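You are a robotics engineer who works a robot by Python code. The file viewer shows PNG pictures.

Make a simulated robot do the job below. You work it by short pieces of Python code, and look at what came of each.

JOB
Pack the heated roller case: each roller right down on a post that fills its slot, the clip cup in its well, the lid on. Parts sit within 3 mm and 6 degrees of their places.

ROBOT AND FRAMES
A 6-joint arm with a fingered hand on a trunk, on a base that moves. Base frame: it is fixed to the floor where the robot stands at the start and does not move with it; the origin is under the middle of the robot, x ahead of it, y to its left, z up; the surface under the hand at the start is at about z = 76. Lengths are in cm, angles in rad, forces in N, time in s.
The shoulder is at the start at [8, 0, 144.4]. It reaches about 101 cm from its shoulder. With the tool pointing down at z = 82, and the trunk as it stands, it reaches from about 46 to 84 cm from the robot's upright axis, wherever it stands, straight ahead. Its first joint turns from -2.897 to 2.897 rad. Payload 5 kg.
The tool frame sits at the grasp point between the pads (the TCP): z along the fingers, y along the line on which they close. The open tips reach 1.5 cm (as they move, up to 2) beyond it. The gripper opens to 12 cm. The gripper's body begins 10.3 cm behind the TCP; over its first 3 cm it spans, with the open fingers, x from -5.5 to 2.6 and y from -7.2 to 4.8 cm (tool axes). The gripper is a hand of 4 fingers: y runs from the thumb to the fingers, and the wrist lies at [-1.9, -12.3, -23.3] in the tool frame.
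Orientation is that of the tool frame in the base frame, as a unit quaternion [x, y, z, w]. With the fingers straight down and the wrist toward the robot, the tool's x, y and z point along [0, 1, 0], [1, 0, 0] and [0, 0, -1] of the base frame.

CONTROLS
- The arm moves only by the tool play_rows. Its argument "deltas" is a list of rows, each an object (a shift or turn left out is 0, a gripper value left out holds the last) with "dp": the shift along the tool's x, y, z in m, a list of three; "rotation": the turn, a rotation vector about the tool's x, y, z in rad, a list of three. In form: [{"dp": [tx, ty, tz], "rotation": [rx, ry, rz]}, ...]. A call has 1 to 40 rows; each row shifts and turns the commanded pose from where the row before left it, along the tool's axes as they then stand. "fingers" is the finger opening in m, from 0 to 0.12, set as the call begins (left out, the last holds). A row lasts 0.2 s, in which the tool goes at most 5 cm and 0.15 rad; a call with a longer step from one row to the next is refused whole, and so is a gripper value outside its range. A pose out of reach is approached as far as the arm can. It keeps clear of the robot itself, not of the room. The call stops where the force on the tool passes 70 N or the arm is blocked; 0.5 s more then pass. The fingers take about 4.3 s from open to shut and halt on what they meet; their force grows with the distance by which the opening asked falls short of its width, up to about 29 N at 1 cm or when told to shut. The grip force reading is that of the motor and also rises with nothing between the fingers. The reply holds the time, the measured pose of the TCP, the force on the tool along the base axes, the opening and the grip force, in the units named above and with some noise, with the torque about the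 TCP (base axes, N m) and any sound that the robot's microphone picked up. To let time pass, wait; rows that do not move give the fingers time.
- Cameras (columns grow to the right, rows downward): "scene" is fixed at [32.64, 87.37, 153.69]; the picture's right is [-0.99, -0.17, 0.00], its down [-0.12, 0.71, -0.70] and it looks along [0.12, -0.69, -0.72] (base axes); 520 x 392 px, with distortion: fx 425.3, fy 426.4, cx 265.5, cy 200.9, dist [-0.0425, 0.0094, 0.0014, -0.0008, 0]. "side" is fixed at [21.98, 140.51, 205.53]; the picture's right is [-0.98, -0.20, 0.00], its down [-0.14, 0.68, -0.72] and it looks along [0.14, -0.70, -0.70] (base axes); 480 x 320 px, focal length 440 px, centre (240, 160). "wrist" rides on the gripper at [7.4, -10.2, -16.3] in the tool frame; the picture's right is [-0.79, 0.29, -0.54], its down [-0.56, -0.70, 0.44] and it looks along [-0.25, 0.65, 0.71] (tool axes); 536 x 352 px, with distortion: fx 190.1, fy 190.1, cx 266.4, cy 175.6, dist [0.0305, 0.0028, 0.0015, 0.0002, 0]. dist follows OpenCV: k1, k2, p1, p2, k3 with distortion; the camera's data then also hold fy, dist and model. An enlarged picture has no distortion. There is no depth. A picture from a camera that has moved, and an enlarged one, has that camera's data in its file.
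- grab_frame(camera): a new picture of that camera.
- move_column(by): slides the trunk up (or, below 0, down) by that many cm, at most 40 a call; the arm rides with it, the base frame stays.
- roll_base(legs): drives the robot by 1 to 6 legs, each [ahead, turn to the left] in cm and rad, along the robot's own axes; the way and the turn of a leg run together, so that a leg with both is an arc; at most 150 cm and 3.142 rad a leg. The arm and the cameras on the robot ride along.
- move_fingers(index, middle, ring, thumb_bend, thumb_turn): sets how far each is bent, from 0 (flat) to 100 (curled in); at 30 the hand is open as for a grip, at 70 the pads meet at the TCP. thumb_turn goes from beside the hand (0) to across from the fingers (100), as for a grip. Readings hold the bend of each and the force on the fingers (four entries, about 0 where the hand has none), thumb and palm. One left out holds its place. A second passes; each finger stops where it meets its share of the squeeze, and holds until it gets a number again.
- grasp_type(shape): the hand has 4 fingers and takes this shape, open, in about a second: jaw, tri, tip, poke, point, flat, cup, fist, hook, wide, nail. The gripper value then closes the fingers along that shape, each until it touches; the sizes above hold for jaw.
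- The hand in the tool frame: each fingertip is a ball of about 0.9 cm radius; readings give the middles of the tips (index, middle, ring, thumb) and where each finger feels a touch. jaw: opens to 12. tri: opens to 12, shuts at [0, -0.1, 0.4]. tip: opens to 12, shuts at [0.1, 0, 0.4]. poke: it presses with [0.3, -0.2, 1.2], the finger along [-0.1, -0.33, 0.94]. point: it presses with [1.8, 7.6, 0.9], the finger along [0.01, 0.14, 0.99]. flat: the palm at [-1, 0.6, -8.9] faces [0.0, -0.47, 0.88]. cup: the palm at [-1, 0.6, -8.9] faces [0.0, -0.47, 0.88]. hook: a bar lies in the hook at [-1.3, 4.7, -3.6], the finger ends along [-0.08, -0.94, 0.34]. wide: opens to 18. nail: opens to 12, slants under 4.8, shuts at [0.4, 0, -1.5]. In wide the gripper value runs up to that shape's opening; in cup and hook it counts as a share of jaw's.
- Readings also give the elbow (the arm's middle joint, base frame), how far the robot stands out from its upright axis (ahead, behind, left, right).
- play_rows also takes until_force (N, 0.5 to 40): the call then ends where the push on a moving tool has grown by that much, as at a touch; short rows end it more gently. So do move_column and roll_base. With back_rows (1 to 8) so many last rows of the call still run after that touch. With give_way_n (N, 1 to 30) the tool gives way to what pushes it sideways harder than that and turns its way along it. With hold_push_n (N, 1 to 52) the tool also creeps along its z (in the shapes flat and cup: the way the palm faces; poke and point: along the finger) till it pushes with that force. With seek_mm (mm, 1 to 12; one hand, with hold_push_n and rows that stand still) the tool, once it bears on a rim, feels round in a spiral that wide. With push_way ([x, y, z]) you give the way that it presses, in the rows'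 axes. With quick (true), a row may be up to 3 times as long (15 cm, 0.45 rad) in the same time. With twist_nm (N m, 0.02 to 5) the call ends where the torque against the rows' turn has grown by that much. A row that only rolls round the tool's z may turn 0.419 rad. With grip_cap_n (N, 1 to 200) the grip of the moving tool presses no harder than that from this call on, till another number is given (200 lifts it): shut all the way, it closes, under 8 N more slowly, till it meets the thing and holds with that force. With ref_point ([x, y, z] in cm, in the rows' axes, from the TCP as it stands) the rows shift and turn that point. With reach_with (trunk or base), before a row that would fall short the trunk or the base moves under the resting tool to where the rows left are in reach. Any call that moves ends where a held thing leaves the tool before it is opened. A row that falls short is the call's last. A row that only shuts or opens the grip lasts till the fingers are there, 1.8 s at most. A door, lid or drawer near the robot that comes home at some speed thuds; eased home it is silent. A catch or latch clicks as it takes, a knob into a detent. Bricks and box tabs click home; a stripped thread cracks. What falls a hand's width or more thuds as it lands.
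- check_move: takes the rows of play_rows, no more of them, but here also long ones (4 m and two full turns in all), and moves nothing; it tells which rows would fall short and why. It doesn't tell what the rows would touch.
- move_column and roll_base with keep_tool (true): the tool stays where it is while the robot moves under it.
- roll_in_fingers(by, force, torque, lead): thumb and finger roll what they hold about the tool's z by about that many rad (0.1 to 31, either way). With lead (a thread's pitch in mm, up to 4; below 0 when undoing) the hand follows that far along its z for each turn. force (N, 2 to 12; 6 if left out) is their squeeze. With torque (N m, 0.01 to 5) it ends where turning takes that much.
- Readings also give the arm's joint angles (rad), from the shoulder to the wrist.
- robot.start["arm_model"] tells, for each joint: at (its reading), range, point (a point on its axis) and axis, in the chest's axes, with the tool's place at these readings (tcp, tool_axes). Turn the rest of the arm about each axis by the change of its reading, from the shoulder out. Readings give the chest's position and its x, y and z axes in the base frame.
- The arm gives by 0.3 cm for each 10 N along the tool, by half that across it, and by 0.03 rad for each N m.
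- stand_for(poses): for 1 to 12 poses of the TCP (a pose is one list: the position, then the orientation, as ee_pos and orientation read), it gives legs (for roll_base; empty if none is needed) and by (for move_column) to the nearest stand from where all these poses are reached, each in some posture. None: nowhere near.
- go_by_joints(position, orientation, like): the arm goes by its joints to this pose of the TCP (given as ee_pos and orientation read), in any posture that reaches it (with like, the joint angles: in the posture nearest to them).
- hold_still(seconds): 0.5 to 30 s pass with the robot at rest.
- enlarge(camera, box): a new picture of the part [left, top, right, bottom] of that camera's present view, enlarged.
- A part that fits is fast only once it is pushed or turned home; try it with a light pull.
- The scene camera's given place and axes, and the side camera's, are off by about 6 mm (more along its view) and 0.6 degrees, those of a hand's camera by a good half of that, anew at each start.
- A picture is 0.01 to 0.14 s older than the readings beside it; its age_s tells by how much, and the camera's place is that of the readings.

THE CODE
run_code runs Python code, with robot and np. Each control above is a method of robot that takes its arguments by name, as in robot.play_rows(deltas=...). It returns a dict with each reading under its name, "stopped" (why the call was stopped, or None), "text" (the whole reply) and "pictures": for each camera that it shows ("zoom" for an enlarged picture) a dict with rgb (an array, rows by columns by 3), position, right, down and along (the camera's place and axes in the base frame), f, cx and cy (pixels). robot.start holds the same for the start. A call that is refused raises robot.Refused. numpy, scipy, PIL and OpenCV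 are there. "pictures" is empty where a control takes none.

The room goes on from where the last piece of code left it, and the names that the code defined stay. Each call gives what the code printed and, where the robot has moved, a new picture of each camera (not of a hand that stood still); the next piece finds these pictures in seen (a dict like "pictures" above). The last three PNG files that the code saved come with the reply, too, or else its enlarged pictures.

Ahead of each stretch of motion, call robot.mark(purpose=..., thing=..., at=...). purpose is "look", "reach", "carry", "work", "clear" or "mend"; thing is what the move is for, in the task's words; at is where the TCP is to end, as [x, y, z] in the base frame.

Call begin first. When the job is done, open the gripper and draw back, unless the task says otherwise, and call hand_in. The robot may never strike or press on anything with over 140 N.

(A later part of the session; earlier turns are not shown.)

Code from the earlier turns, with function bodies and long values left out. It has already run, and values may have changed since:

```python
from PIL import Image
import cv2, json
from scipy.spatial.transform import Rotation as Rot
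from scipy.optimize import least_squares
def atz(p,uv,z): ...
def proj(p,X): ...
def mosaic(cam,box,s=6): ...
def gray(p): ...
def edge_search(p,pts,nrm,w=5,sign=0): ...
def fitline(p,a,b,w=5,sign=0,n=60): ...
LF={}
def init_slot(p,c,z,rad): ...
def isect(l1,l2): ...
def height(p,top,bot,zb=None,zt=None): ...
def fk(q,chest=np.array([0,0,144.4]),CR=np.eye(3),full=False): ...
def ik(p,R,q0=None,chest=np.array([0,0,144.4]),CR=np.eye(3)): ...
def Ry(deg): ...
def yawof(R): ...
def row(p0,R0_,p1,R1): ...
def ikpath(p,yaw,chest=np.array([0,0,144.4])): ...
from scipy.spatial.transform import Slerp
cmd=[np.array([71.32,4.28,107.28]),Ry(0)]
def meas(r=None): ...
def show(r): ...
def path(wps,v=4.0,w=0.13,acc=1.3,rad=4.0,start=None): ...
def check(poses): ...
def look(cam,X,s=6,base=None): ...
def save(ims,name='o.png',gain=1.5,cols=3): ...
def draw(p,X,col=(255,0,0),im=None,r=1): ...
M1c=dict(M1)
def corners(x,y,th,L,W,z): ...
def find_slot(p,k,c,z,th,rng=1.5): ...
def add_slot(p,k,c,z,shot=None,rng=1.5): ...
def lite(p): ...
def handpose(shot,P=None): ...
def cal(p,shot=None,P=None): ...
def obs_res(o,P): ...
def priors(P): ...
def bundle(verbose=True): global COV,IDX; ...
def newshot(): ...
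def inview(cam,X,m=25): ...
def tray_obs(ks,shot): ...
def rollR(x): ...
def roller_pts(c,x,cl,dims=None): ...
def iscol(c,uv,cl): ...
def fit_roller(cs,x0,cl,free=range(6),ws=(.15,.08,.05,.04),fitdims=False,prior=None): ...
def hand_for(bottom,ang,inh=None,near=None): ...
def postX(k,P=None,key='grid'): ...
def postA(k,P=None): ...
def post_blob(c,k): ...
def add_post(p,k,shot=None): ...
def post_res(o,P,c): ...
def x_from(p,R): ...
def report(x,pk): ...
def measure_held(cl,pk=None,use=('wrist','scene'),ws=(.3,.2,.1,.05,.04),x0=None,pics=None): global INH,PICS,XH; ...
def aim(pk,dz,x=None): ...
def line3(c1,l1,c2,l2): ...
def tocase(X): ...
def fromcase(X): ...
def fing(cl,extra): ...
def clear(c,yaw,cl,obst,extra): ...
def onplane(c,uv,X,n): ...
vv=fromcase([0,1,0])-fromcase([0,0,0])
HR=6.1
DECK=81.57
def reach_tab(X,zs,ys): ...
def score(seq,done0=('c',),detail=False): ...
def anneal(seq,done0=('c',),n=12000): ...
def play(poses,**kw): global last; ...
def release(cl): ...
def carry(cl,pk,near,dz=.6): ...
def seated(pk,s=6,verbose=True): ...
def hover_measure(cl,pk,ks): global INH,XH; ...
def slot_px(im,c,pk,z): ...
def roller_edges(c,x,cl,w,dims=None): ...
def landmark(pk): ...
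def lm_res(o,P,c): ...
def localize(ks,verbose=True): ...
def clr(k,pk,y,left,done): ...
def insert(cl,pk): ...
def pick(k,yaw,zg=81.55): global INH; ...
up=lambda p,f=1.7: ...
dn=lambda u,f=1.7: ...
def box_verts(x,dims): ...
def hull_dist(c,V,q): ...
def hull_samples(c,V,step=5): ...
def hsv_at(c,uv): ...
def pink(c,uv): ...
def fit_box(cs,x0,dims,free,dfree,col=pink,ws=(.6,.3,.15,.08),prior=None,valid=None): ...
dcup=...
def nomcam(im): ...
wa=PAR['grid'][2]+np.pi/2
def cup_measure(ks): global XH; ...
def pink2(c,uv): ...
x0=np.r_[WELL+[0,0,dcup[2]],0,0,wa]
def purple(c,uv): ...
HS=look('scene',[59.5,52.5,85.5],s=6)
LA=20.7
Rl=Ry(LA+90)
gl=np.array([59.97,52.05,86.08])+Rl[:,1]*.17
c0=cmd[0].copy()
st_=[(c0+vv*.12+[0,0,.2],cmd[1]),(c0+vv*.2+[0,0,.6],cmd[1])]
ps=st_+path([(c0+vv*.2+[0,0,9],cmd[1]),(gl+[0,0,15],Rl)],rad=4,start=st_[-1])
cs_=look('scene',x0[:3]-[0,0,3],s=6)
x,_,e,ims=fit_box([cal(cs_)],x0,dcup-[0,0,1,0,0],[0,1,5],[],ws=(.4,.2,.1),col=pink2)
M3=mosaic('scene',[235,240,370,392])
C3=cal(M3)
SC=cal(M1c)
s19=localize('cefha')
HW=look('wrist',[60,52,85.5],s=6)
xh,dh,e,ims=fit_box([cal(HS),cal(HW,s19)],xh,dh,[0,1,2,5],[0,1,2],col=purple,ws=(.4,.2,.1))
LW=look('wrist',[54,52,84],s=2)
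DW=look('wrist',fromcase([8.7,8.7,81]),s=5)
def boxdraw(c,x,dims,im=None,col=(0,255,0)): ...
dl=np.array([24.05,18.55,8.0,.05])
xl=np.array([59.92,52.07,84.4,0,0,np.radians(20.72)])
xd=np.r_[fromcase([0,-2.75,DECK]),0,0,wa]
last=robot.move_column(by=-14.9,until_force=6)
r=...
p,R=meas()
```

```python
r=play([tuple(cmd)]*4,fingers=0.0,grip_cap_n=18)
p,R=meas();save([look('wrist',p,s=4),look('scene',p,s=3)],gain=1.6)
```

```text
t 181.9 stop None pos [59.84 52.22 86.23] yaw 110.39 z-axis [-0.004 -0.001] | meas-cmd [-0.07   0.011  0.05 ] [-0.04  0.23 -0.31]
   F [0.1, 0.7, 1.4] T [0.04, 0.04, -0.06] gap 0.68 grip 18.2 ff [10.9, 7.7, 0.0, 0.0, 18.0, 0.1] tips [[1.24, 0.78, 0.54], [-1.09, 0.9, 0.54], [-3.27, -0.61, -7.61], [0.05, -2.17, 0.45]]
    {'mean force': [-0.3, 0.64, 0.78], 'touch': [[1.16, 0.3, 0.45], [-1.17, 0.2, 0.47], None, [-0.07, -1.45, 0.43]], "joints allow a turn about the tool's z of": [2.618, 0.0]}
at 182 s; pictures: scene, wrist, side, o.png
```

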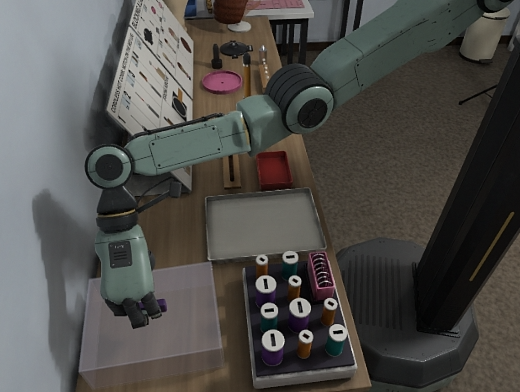

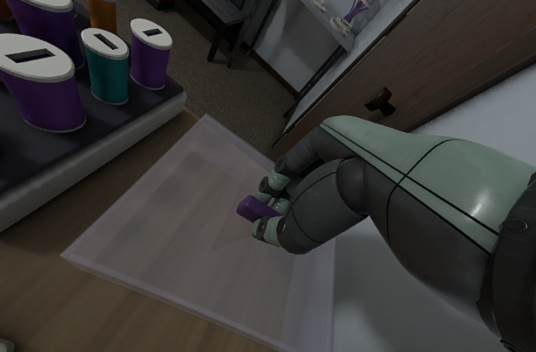

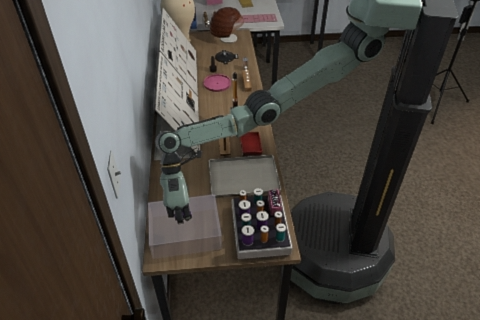

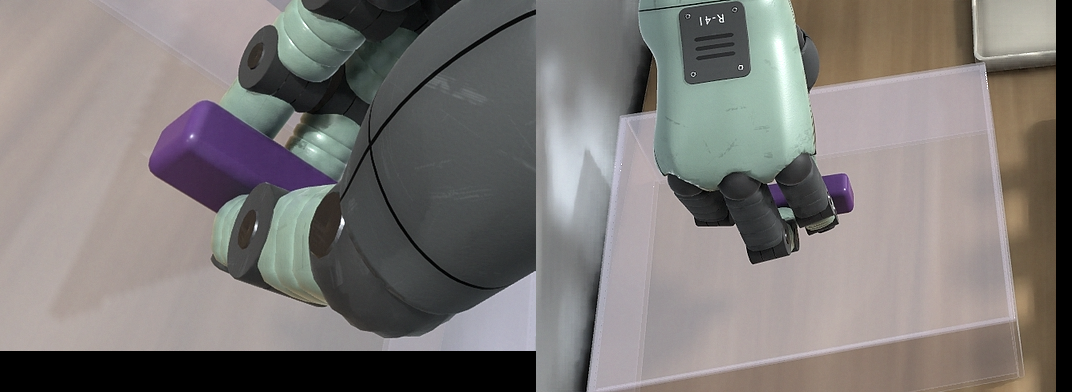

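```python
LIDC=fromcase([0,-2.72,DECK-.6+8.0])
robot.mark(purpose='carry',thing='lid',at=(LIDC+[0.6,0.2,1.8]).tolist())
last=robot.move_column(by=14.9);cmd[0]=cmd[0]+[0,0,14.9];show(last)
p,R=meas();s20=localize('cefh')
xl0=np.r_[p+R@[-.05,-.62,1.8],0,0,np.radians(20.7)]
LW=look('wrist',xl0[:3]+R[:,0]*4,s=1.6);LS=look('scene',xl0[:3]-[0,0,3],s=2.2);LD=look('side',xl0[:3]-[0,0,3],s=3.5)
save([up({'rgb':boxdraw(cal(LW,s20),xl0,dl)}),up({'rgb':boxdraw(cal(LS),xl0,dl)})],gain=1)
```

```text
t 184.4 stop None pos [ 59.92  52.33 100.98] yaw 110.39 z-axis [-0.002 -0.   ] | meas-cmd [ 0.01   0.121 -0.1  ] [-0.02  0.11 -0.31]
   F [0.0, 0.1, -2.5] T [0.01, 0.01, 0.01] gap 0.6 grip 17.8 ff [10.0, 8.5, 0.0, 0.0, 18.4, 0.1] tips [[1.24, 0.78, 0.54], [-1.09, 0.9, 0.54], [-3.29, -0.46, -7.81], [0.05, -2.17, 0.45]]
    {'touch': [[1.21, 0.15, 0.52], [-1.08, 0.26, 0.48], None, [0.0, -1.43, 0.43]]}
  LM c [0.039 0.044] [2.286 0.682] 0.04 True
  LM e [0.048 0.04 ] [1.683 0.682] 0.02 True
  LM f [0.049 0.049] [2.285 0.683] 0.04 True
  LM h [0.042 0.037] [2.28  0.683] 0.04 True
shot 20 [-0.006  0.008  0.014] [-0.028 -0.043  0.02 ] 0.35475402629657
at 184 s; pictures: scene, wrist, side, o.png
```

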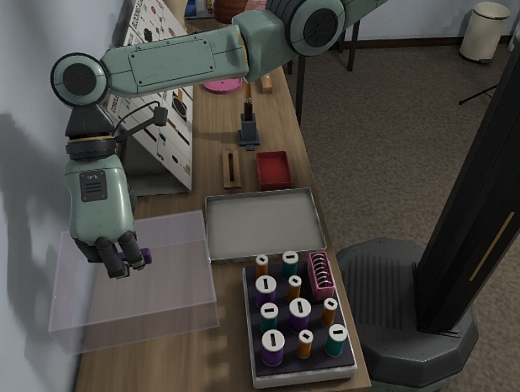

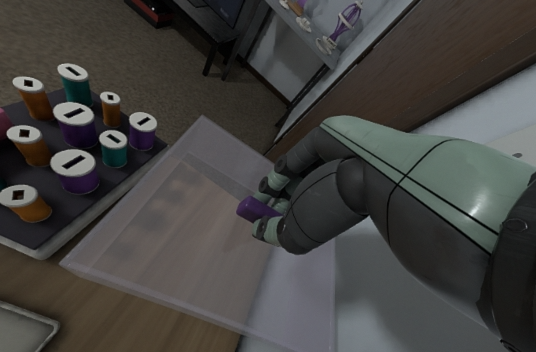

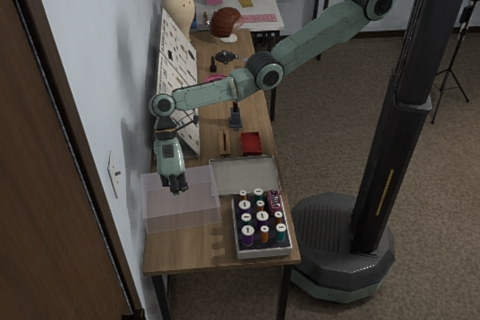

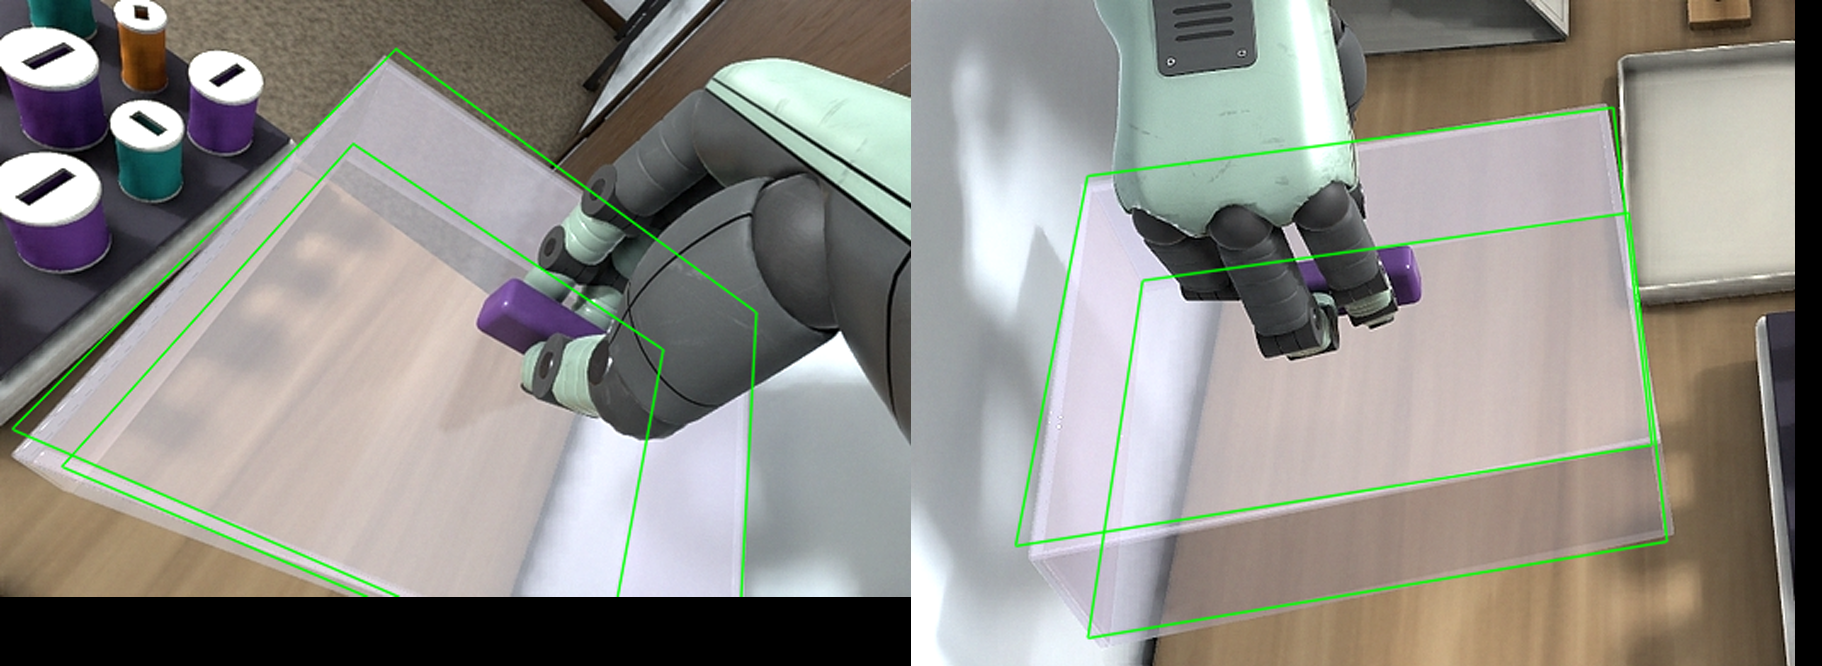

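```python
def lid_corners(x): return np.array([[a*dl[0]/2,b*dl[1]/2,z] for z in(0,-dl[2]) for a in(1,-1) for b in(1,-1)])@rollR(x).T+x[:3]
def lid_from_corners(x0,obs):
    ids=[np.linalg.norm(proj(c,lid_corners(x0))-u,axis=1).argmin() for c,u in obs]
    r=least_squares(lambda x:np.concatenate([proj(c,lid_corners(x)[i])-u for (c,u),i in zip(obs,ids)]),x0,loss='soft_l1');print('corner res',abs(r.fun).max().round(2));return r.x
def lid_edges(cs,x0,ws=(4,2.5,1.5),dfree=()):
    x=np.array(x0);d=dl.copy();dfree=list(dfree)
    for w in ws:
        E=[]
        for c in cs:
            a,n=hull_samples(c,box_verts(x,d),6);H,W=c['rgb'].shape[:2];ok=(a[:,0]>6)&(a[:,0]<W-7)&(a[:,1]>6)&(a[:,1]<H-7)
            q,m=edge_search(c,a[ok],n[ok],w);E.append(q[m>6])
        def f(y):
            dd=d.copy();dd[dfree]=y[6:];return np.concatenate([hull_dist(c,box_verts(y[:6],dd),q) for c,q in zip(cs,E)])
        r=least_squares(f,np.r_[x,d[dfree]],loss='cauchy',f_scale=.4);x=r.x[:6];d[dfree]=r.x[6:]
    print('edge res',np.median(abs(r.fun)).round(2),[len(q) for q in E],d);return x
cw=cal(LW,s20);cs_=cal(LS)
xl=lid_from_corners(xl0,[(cw,dn(u)) for u in[(388,56),(13,457)]]+[(cs_,dn((u-911,v))) for u,v in[(1607,104),(1654,441),(1029,556),(1088,177),(1673,533),(1103,647)]]);print(xl[:3],np.degrees(xl[3:]))
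xl=lid_edges([cw,cs_],xl,ws=(2.5,1.5));print(xl[:3],np.degrees(xl[3:]))
p,R=cmd[0],meas()[1];INH=(R.T@(xl[:3]-p),R.T@rollR(xl));print(INH)
tp,tR=hand_for(np.r_[LIDC[:2],89.3+8-HR],wa,near=17);print(tp,yawof(tR))
ps=path([(cmd[0]+(tp-cmd[0])*[.15,.15,0],cmd[1]),(np.r_[tp[:2],100.8],tR),(tp,tR)],v=3,w=.12,acc=.7);print(len(ps))
assert abs(np.degrees(xl[3:5])).max()<5 and check(ps)
r=play(ps)
p,R=meas();xl0=x_from(p+R@INH[0],R@INH[1])
LW=look('wrist',xl0[:3]+R[:,0]*4,s=1.6);LS=look('scene',xl0[:3]-[0,0,5],s=2.0)
save([up({'rgb':boxdraw(nomcam(LW),xl0,dl)}),up({'rgb':boxdraw(cal(LS),xl0,dl)})],gain=1)
```

```text
corner res 7.06
[60.343 51.599 98.578] [-0.76   1.208 21.883]
edge res 0.33 [133, 175] [24.05 18.55  8.    0.05]
[60.235 51.759 98.812] [-1.251  0.338 22.596]
(array([-0.153, -0.536,  2.268]), array([[-0.999,  0.038, -0.011],
       [ 0.038,  0.999,  0.019],
       [ 0.012,  0.018, -1.   ]]))
[34.488 45.572 99.575] 14.842109042814558
20
t 188.8 stop None pos [34.51 45.64 99.64] yaw 14.79 z-axis [ 0.027 -0.014] | meas-cmd [0.022 0.068 0.065] [-0.43 -0.37 -0.05]
   F [0.4, -0.4, -3.0] T [-0.01, -0.01, 0.0] gap 0.73 grip 18.5 ff [10.4, 7.4, 0.0, 0.0, 17.8, 0.0] tips [[1.24, 0.78, 0.54], [-1.09, 0.9, 0.54], [-3.29, -0.46, -7.81], [0.03, -2.02, 0.27]]
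    {'touch': [[1.16, 0.2, 0.49], [-1.08, 0.27, 0.58], None, [-0.01, -1.35, 0.28]], "joints allow a turn about the tool's z of": [0.524, -2.094]}
at 189 s; pictures: scene, wrist, side, o.png
```

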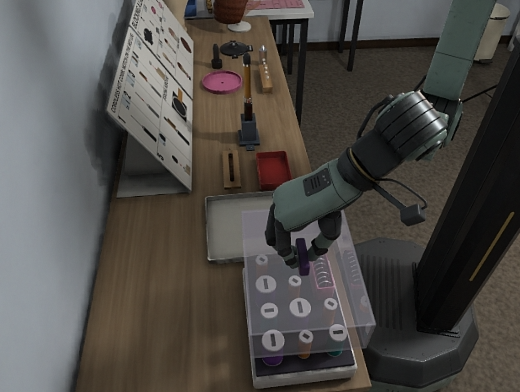

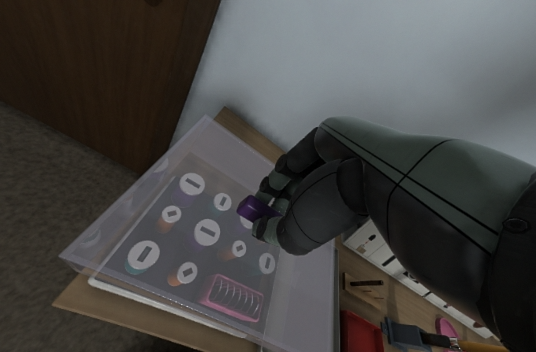

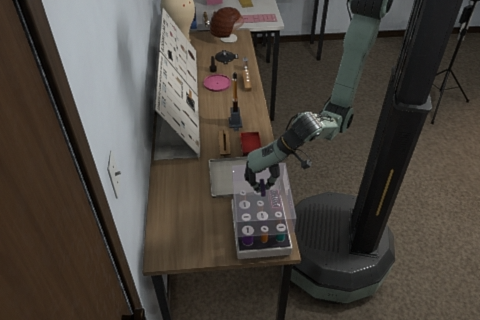

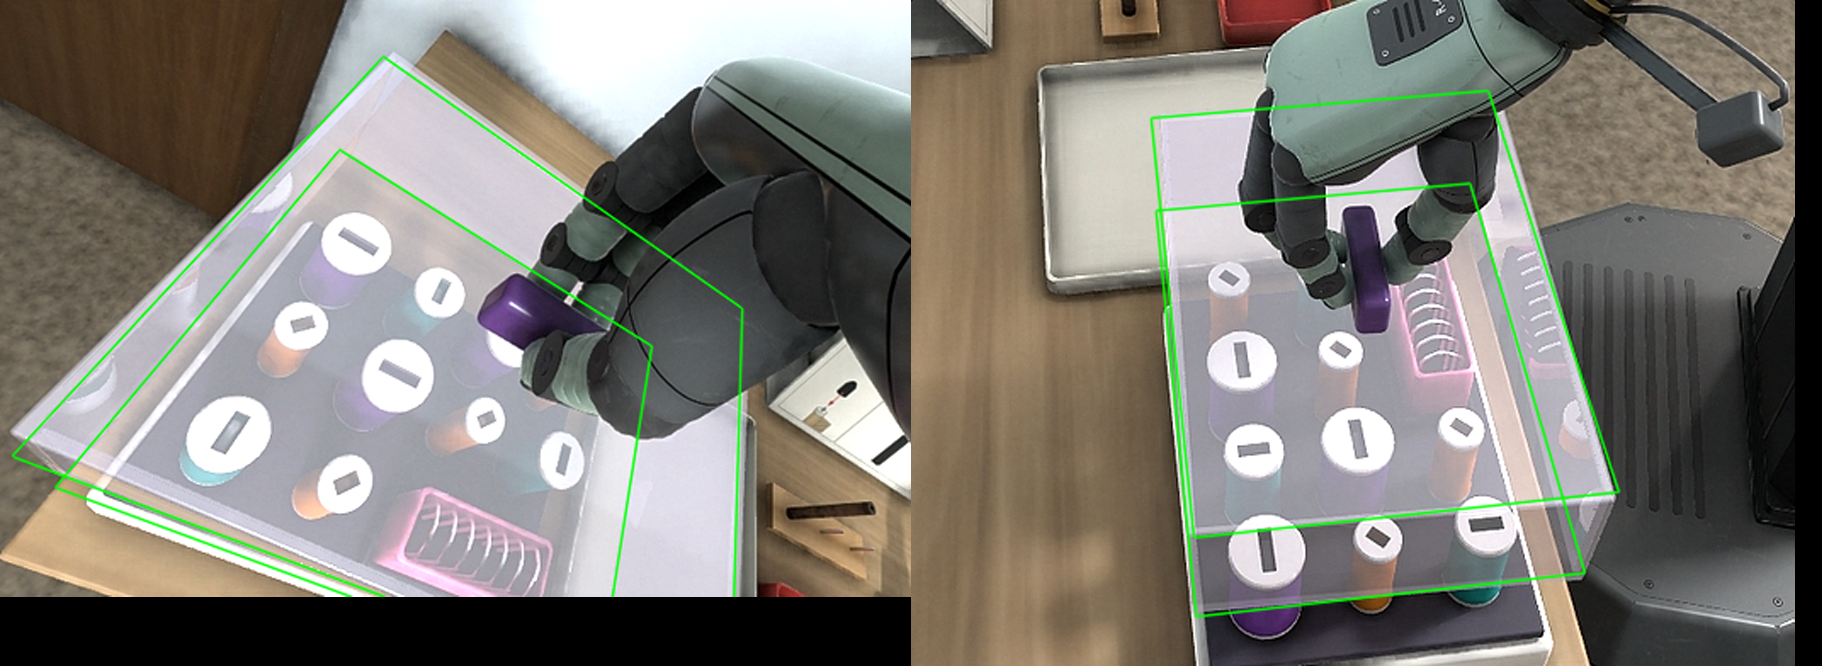

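```python
def lid_report(x):
    R=rollR(x);print('lid top',tocase(x[:3]),'bottom',tocase(x[:3]-R[:,2]*8),'tilt',np.degrees(x[3:5]).round(2),'dyaw %.2f'%((np.degrees(x[5]-wa)+90)%180-90))
s21=localize('fijhg')
cw=cal(LW,s21);cs_=cal(LS)
xl=lid_from_corners(xl0,[(cw,dn(u)) for u in[(390,52),(11,435)]]+[(cs_,dn((u-911,v))) for u,v in[(1158,118),(1615,499),(1199,530),(1582,581),(1203,608)]]);lid_report(xl)
xl=lid_edges([cw,cs_],xl,ws=(2.5,1.5));lid_report(xl)
def mos(box):
    M=mosaic('scene',box,s=4);M['cx']-=.5;M['cy']-=.5;M['cam']='scene';gray(M);return cal(M)
C4=mos([230,195,390,392])
xl=lid_edges([cw,C4],xl,ws=(2.5,1.5));lid_report(xl)
lid_report(lid_edges([cw,C4],xl,ws=(2.5,1.5),dfree=(0,1,2)))
save([up({'rgb':boxdraw(cw,xl,dl)}),boxdraw(C4,xl,dl)],gain=1)
```

```text
LM f [ 0.098 -0.037] [2.29 0.69] 0.04 True
  LM i [ 0.105 -0.04 ] [1.091 0.688] 0.02 True
  LM j [ 0.1   -0.051] [1.69 0.69] 0.03 True
  LM h [ 0.096 -0.058] [2.284 0.689] 0.03 True
  LM g [ 0.105 -0.036] [1.091 0.689] 0.05 True
shot 21 [0.006 0.011 0.008] [-0.104  0.043  0.018] 0.8652967175417992
corner res 6.77
lid top [-0.1   -2.667 97.198] bottom [-0.04  -2.654 89.198] tilt [ 0.22 -0.38] dyaw -1.57
edge res 0.24 [134, 149] [24.05 18.55  8.    0.05]
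lid top [-0.071 -2.628 97.398] bottom [-0.069 -2.695 89.398] tilt [-0.45 -0.15] dyaw -1.72
edge res 0.21 [134, 294] [24.05 18.55  8.    0.05]
lid top [-0.083 -2.628 97.408] bottom [-0.096 -2.72  89.409] tilt [-0.66 -0.1 ] dyaw -1.78
edge res 0.19 [133, 294] [23.979 18.532  8.094  0.05 ]
lid top [-0.077 -2.599 97.467] bottom [-0.087 -2.705 89.468] tilt [-0.74 -0.15] dyaw -1.75
at 189 s; pictures: o.png
```

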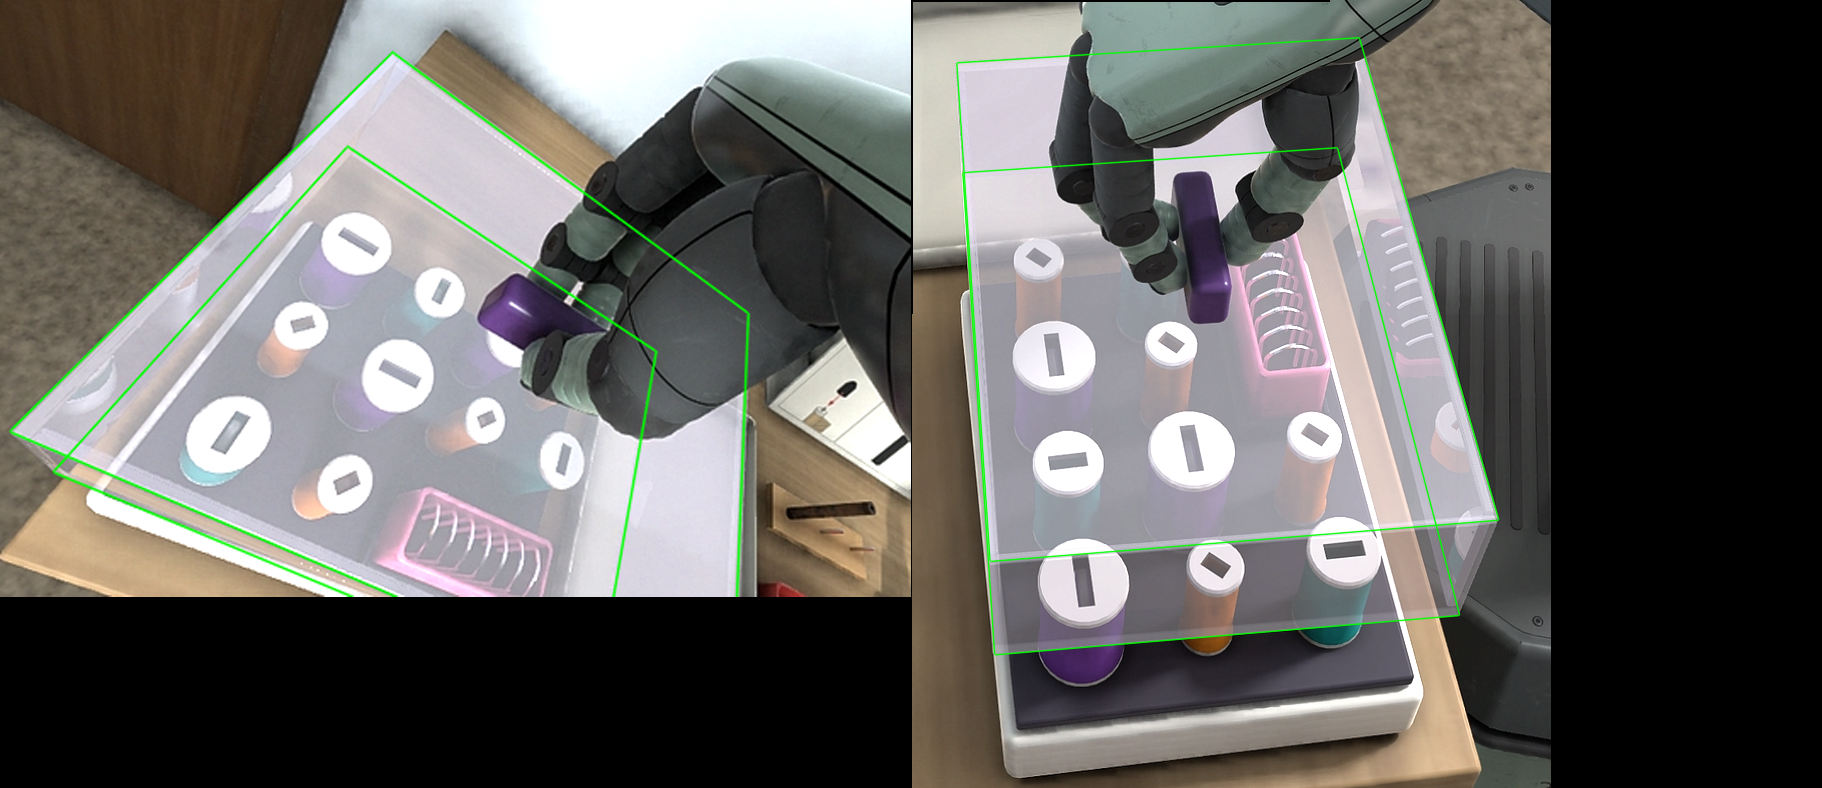

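```python
def lid_aim(x,zbot):
    da=(x[5]-wa+np.pi/2)%np.pi-np.pi/2;D=Rot.from_rotvec([0,0,x[5]-da]).as_matrix()@rollR(x).T
    top=np.r_[LIDC[:2],zbot+8];return top+D@(cmd[0]-x[:3]),D@cmd[1],np.r_[top,0,0,x[5]-da]
tp,tR,xl0=lid_aim(xl,DECK+.7)
r=play(path([(np.r_[tp[:2],cmd[0][2]-2],tR),(tp,tR)],v=1.5,acc=.5,rad=1))
def lid_measure(x0):
    s=localize('fijhg');p,R=meas();cw=cal(look('wrist',x0[:3]+R[:,0]*4,s=1.6),s);C4=mos([230,215,385,392])
    x=lid_edges([cw,C4],x0,ws=(6,4,2.5,1.5));lid_report(x)
    save([up({'rgb':boxdraw(cw,x,dl)},1.15),boxdraw(C4,x,dl),np.clip(C4['rgb']*1.8,0,255)],gain=1);return x
xl=lid_measure(xl0)
```

```text
t 190.8 stop None pos [34.63 45.46 92.39] yaw 16.83 z-axis [0.022 0.003] | meas-cmd [ 0.038 -0.041 -0.049] [-0.16 -0.19  0.22]
   F [-0.5, 0.0, -2.7] T [0.01, -0.03, 0.0] gap 0.72 grip 17.7 ff [10.4, 7.1, 0.1, 0.1, 17.5, 0.0] tips [[1.24, 0.78, 0.54], [-1.09, 0.9, 0.54], [-3.29, -0.46, -7.81], [-0.03, -2.11, 0.29]]
    {'touch': [[1.22, 0.15, 0.42], [-1.07, 0.32, 0.57], None, [0.03, -1.39, 0.36]], "joints allow a turn about the tool's z of": [0.873, -2.443]}
  LM f [0.169 0.044] [2.3   0.693] 0.04 True
  LM i [0.17  0.062] [1.095 0.692] 0.04 True
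  LM j [0.145 0.041] [1.697 0.691] 0.04 True
  LM h [0.176 0.052] [2.292 0.692] 0.03 True
  LM g [0.156 0.035] [1.096 0.691] 0.05 True
shot 22 [-0.004  0.004  0.001] [-0.136 -0.043 -0.055] 1.133941172765865
edge res 0.36 [137, 275] [24.05 18.55  8.    0.05]
lid top [-0.093 -2.751 90.241] bottom [ 0.013 -2.681 82.242] tilt [ 0.7  -0.58] dyaw 1.90
at 191 s; pictures: scene, wrist, side, o.png
```

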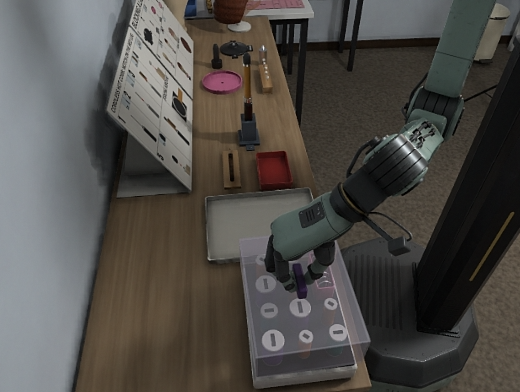

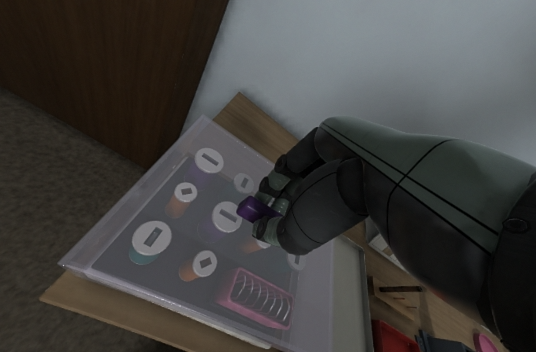

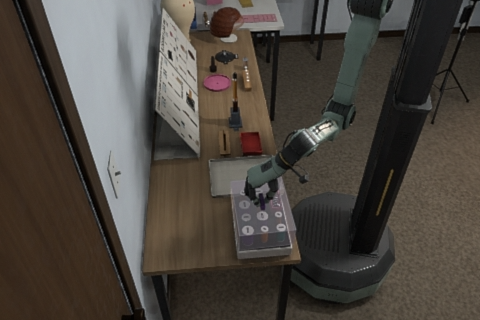

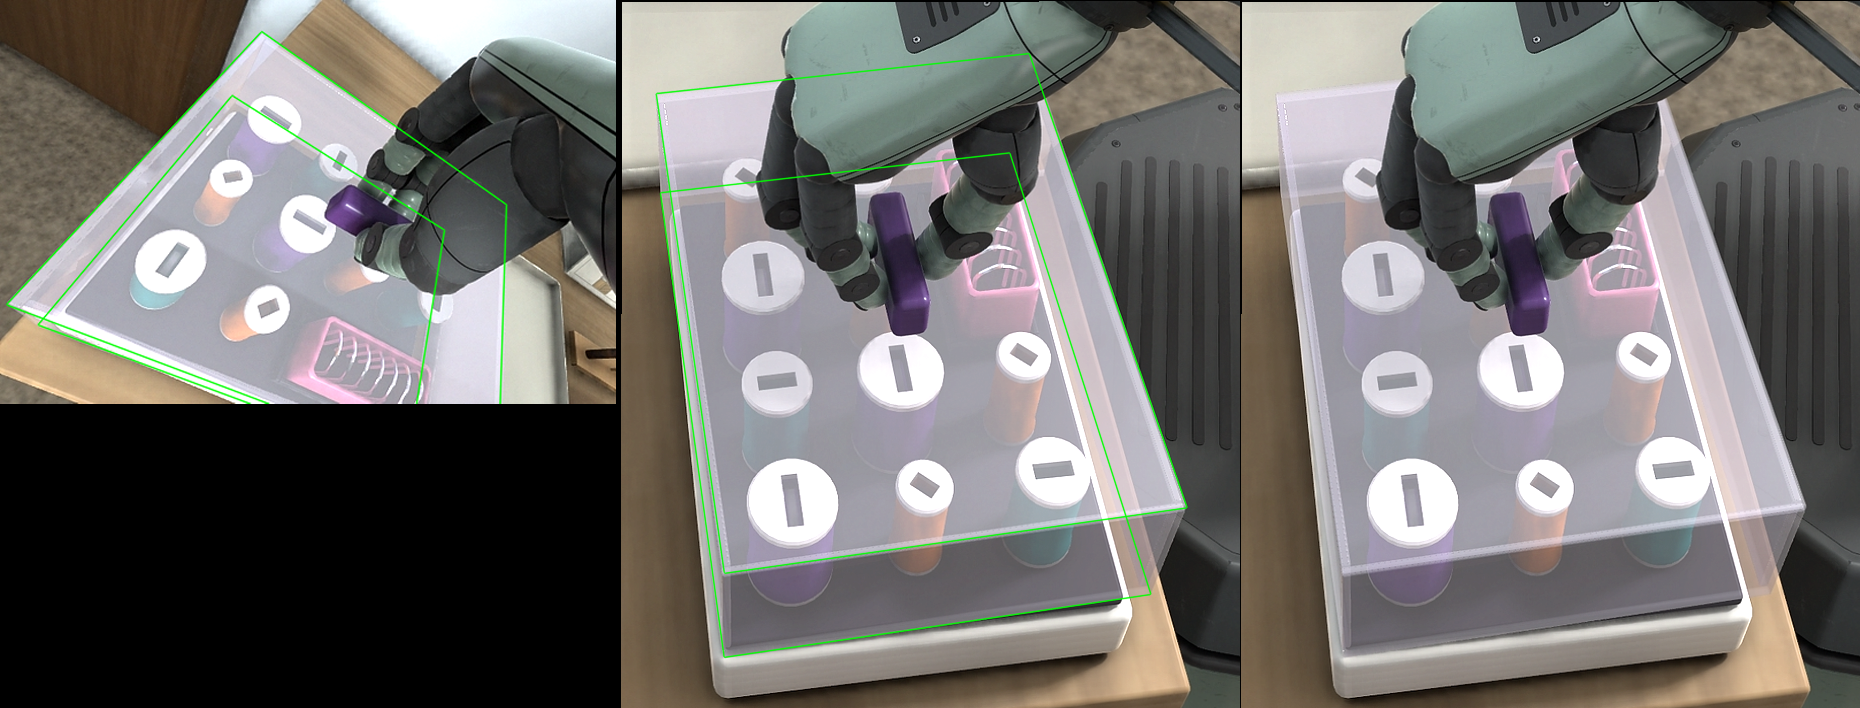

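```python
last=robot.hold_still(seconds=1.0);show(last)
xl=lid_measure(xl)
```

```text
t 191.8 stop None pos [34.63 45.47 92.4 ] yaw 16.83 z-axis [0.022 0.003] | meas-cmd [ 0.038 -0.031 -0.039] [-0.16 -0.19  0.22]
   F [0.6, -0.8, -2.5] T [0.03, -0.02, 0.0] gap 0.71 grip 17.9 ff [10.5, 6.5, 0.1, 0.0, 17.0, 0.1] tips [[1.24, 0.78, 0.54], [-1.2, 0.93, 0.53], [-3.29, -0.46, -7.81], [-0.03, -2.11, 0.29]]
    {'mean force': [-0.19, 0.13, -2.51], 'touch': [[1.28, 0.17, 0.5], [-1.16, 0.3, 0.46], None, [0.05, -1.36, 0.45]]}
  LM f [0.169 0.036] [2.3   0.693] 0.03 True
  LM i [0.17  0.053] [1.095 0.692] 0.04 True
  LM j [0.145 0.032] [1.696 0.691] 0.02 True
  LM h [0.174 0.042] [2.291 0.692] 0.02 True
  LM g [0.157 0.026] [1.096 0.69 ] 0.05 True
shot 23 [-0.002  0.004  0.001] [-0.137 -0.034 -0.052] 1.1441250183328902
edge res 0.3 [135, 276] [24.05 18.55  8.    0.05]
lid top [-0.106 -2.755 90.28 ] bottom [-0.035 -2.615 82.282] tilt [ 1.11 -0.19] dyaw 1.72
at 192 s; pictures: scene, wrist, side, o.png
```

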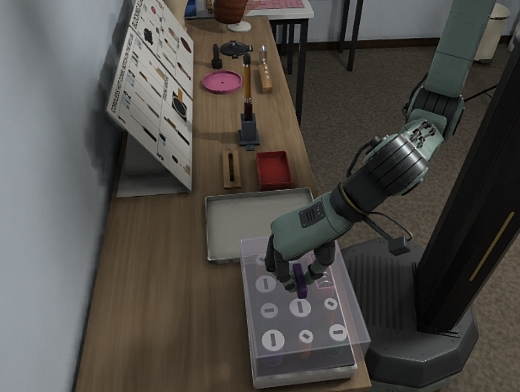

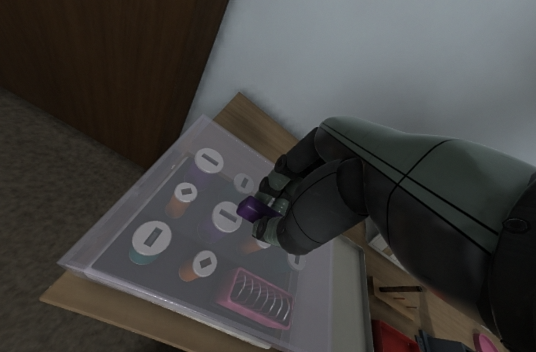

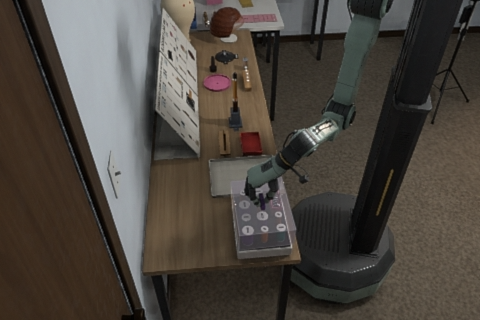

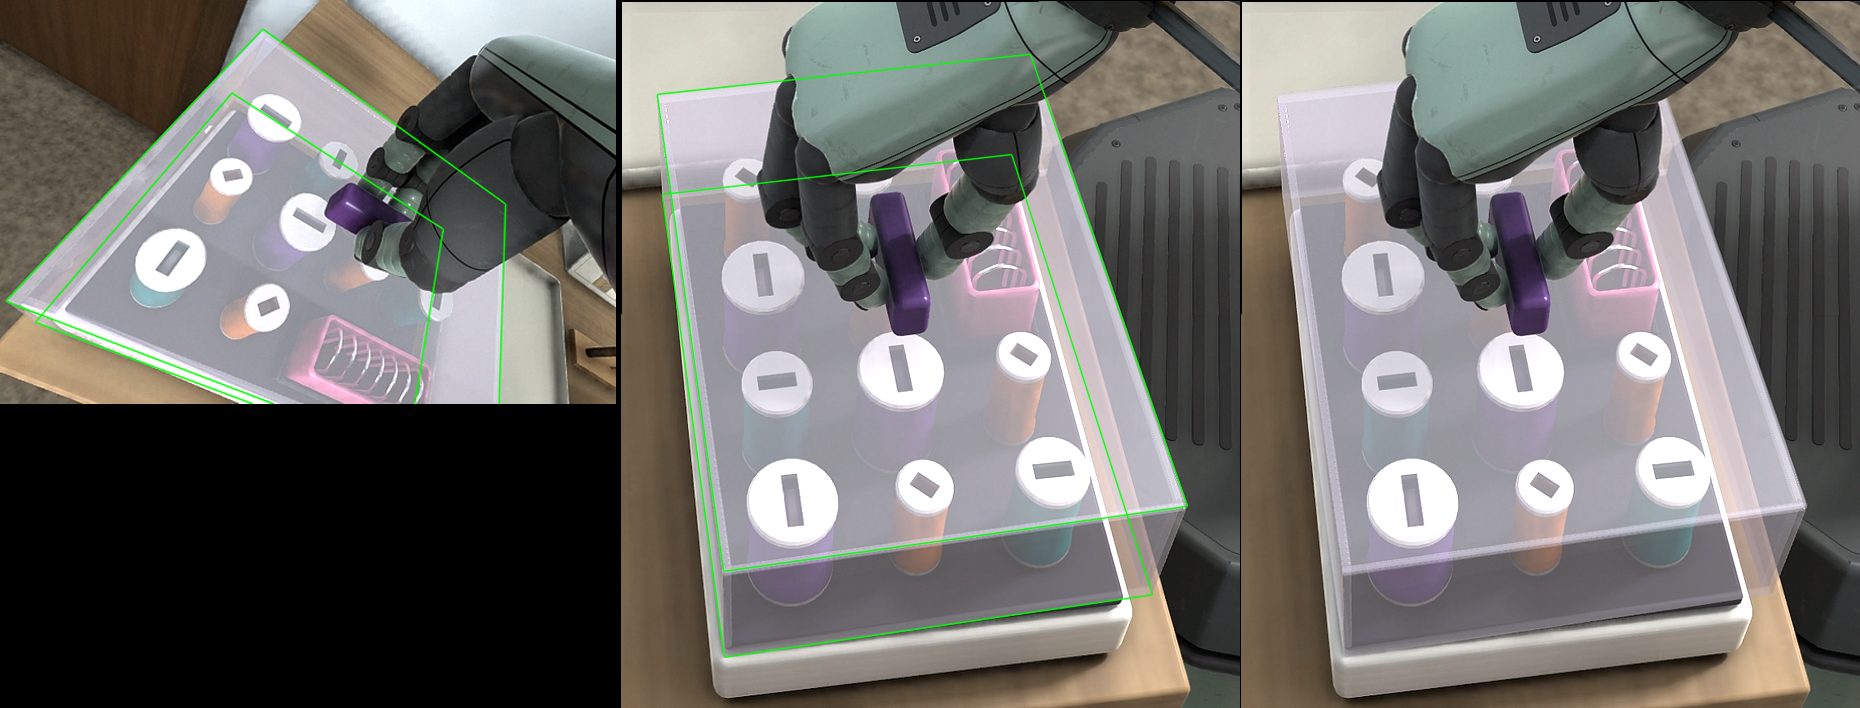

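```python
xm=xl.copy();xm[3:5]=np.radians([.9,-.35])
tp,tR,xl0=lid_aim(xm,DECK+.3)
sl=Slerp([0,1],Rot.from_matrix([cmd[1],tR]));c0=cmd[0].copy()
r=play([(c0+(tp-c0)*u,sl(u).as_matrix()) for u in(.07,.25,.5,.75,.93,1)])
xl=lid_measure(xl0)
```

```text
t 193.2 stop None pos [34.68 45.52 91.99] yaw 15.27 z-axis [ 0.014 -0.008] | meas-cmd [-0.025 -0.06  -0.03 ] [ 0.1  -0.07  0.37]
   F [-0.2, 0.5, -2.7] T [0.0, -0.03, -0.01] gap 0.67 grip 18.4 ff [10.6, 6.4, 0.1, 0.0, 16.9, 0.0] tips [[1.24, 0.78, 0.54], [-1.2, 0.93, 0.53], [-3.29, -0.46, -7.81], [-0.03, -2.11, 0.29]]
    {'touch': [[1.07, 0.17, 0.48], [-1.17, 0.29, 0.46], None, [-0.01, -1.37, 0.43]], "joints allow a turn about the tool's z of": [0.873, -2.618]}
  LM f [ 0.281 -0.032] [2.312 0.696] 0.06 True
  LM i [0.285 0.014] [1.099 0.696] 0.02 True
  LM j [ 0.232 -0.004] [1.704 0.695] 0.03 True
  LM h [0.315 0.002] [2.3   0.695] 0.03 True
  LM g [ 0.242 -0.038] [1.1   0.695] 0.04 True
shot 24 [-0.01   0.008  0.033] [-0.204  0.019 -0.135] 1.7020610062381842
edge res 0.4 [134, 278] [24.05 18.55  8.    0.05]
lid top [-0.061 -2.633 89.773] bottom [-0.014 -2.697 81.773] tilt [-0.34 -0.46] dyaw 0.18
at 193 s; pictures: scene, wrist, side, o.png
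```

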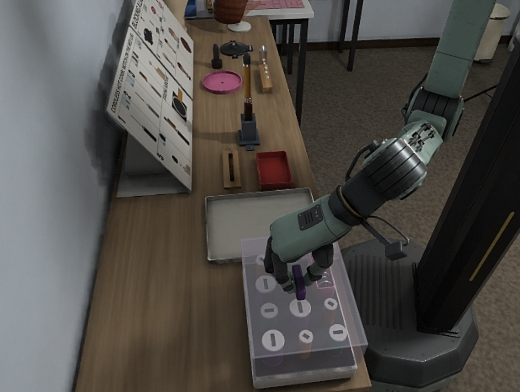

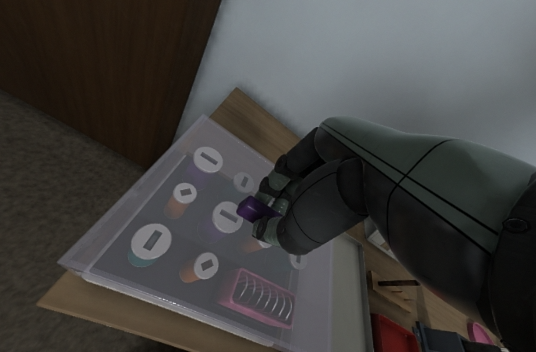

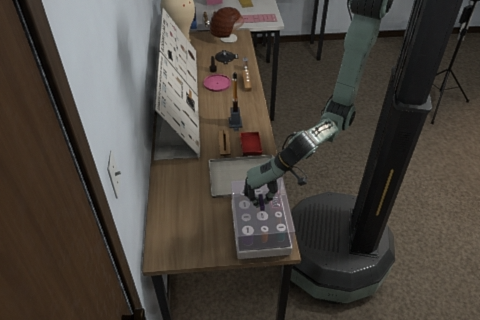

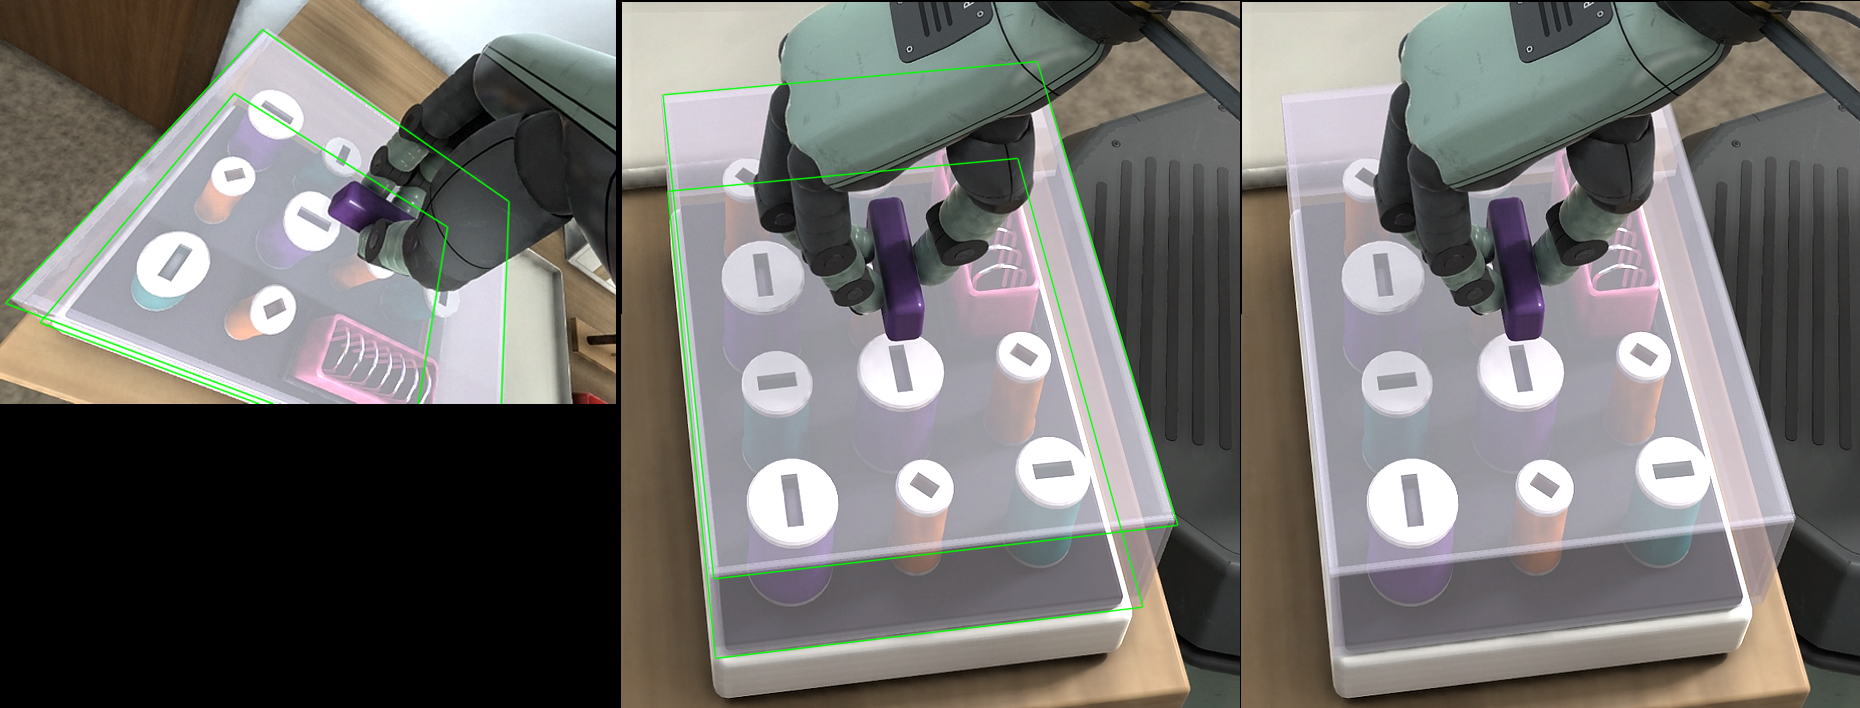

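```python
c0,R0_=cmd[0].copy(),cmd[1]
robot.mark(purpose='work',thing='lid',at=(c0-[0,0,1]).tolist())
r=play([(c0-[0,0,z],R0_) for z in np.arange(.15,1.9,.15)],until_force=10);print(r['text'])
xl=lid_measure(np.r_[LIDC[:2],xl[2]-(c0[2]-meas()[0][2])+.1,0,0,xl[5]])
```

```text
t 196.4 stop stopped in row 12: the force on the tool changed by as much as was asked; the commanded pose now lies on the row's line, as far along as the tool got pos [34.64 45.59 90.74] yaw 15.27 z-axis [ 0.014 -0.008] | meas-cmd [-0.065  0.01   0.   ] [ 0.1  -0.07  0.37]
   F [-0.4, -1.4, 1.2] T [0.05, -0.01, -0.03] gap 0.63 grip 18.4 ff [11.6, 6.3, 0.1, 0.0, 18.1, 0.0] tips [[1.05, 0.78, 0.56], [-1.2, 0.93, 0.53], [-3.29, -0.46, -7.81], [-0.08, -2.11, 0.4]]
    {'touch': [[1.07, 0.18, 0.49], [-1.17, 0.18, 0.5], None, [-0.02, -1.35, 0.38]], "joints allow a turn about the tool's z of": [0.873, -2.618], 'stopped in row 12': "the force on the tool changed by as much as was asked; the commanded pose now lies on the row's line, as far along as the tool got"}
t: 196.4
ee_pos: [34.64, 45.59, 90.74]
orientation: [0.607, 0.795, 0.001, 0.008]
wrist_force: [-0.4, -1.4, 1.2]
ft_torque: [0.05, -0.01, -0.03]
finger_gap: 0.63
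gripper_force: 18.4
shape: tri
bend: [70.0, 70.0, 100.0, 63.0, 100.0]
finger forces: [11.6, 6.3, 0.1, 0.0, 18.1, 0.0]
fingertips: [[1.05, 0.78, 0.56], [-1.2, 0.93, 0.53], [-3.29, -0.46, -7.81], [-0.08, -2.11, 0.4]]
touch: [[1.07, 0.18, 0.49], [-1.17, 0.18, 0.5], -, [-0.02, -1.35, 0.38]]
joint angles: [-1.218, 0.162, 0.0, 1.789, -0.529, -1.541, 0.853]
elbow: [11.59, 9.72, 104.52]
joints allow a turn about the tool's z of: [0.873, -2.618]
trunk travel left (down, up): [-72.3, 11.7]
robot x, y, heading: [0.11, -0.02, -0.001]
stands out: [40.8, 29.6, 51.5, 33.8]
chest position: [-0.06, 0.02, 144.41]
chest axes: [[1.0, 0.0, 0.0001], [0.0, 1.0, 0.0001], [-0.0001, -0.0001, 1.0]]
stopped in row 12: the force on the tool changed by as much as was asked; the commanded pose now lies on the row's line, as far along as the tool got
  LM f [0.196 0.076] [2.286 0.685] 0.11 True
  LM i [0.2   0.061] [1.089 0.689] 0.03 True
  LM j [0.203 0.045] [1.687 0.687] 0.03 True
  LM h [0.186 0.053] [2.28 0.69] 0.03 True
  LM g [0.21  0.072] [1.09  0.688] 0.04 True
shot 25 [ 0.002  0.004 -0.01 ] [-0.212 -0.062  0.026] 1.7628417422457745
edge res 0.27 [135, 273] [24.05 18.55  8.    0.05]
lid top [ 0.042 -2.699 88.523] bottom [ 0.156 -2.659 80.524] tilt [ 0.52 -0.7 ] dyaw -0.19
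at 196 s; pictures: scene, wrist, side, o.png
```

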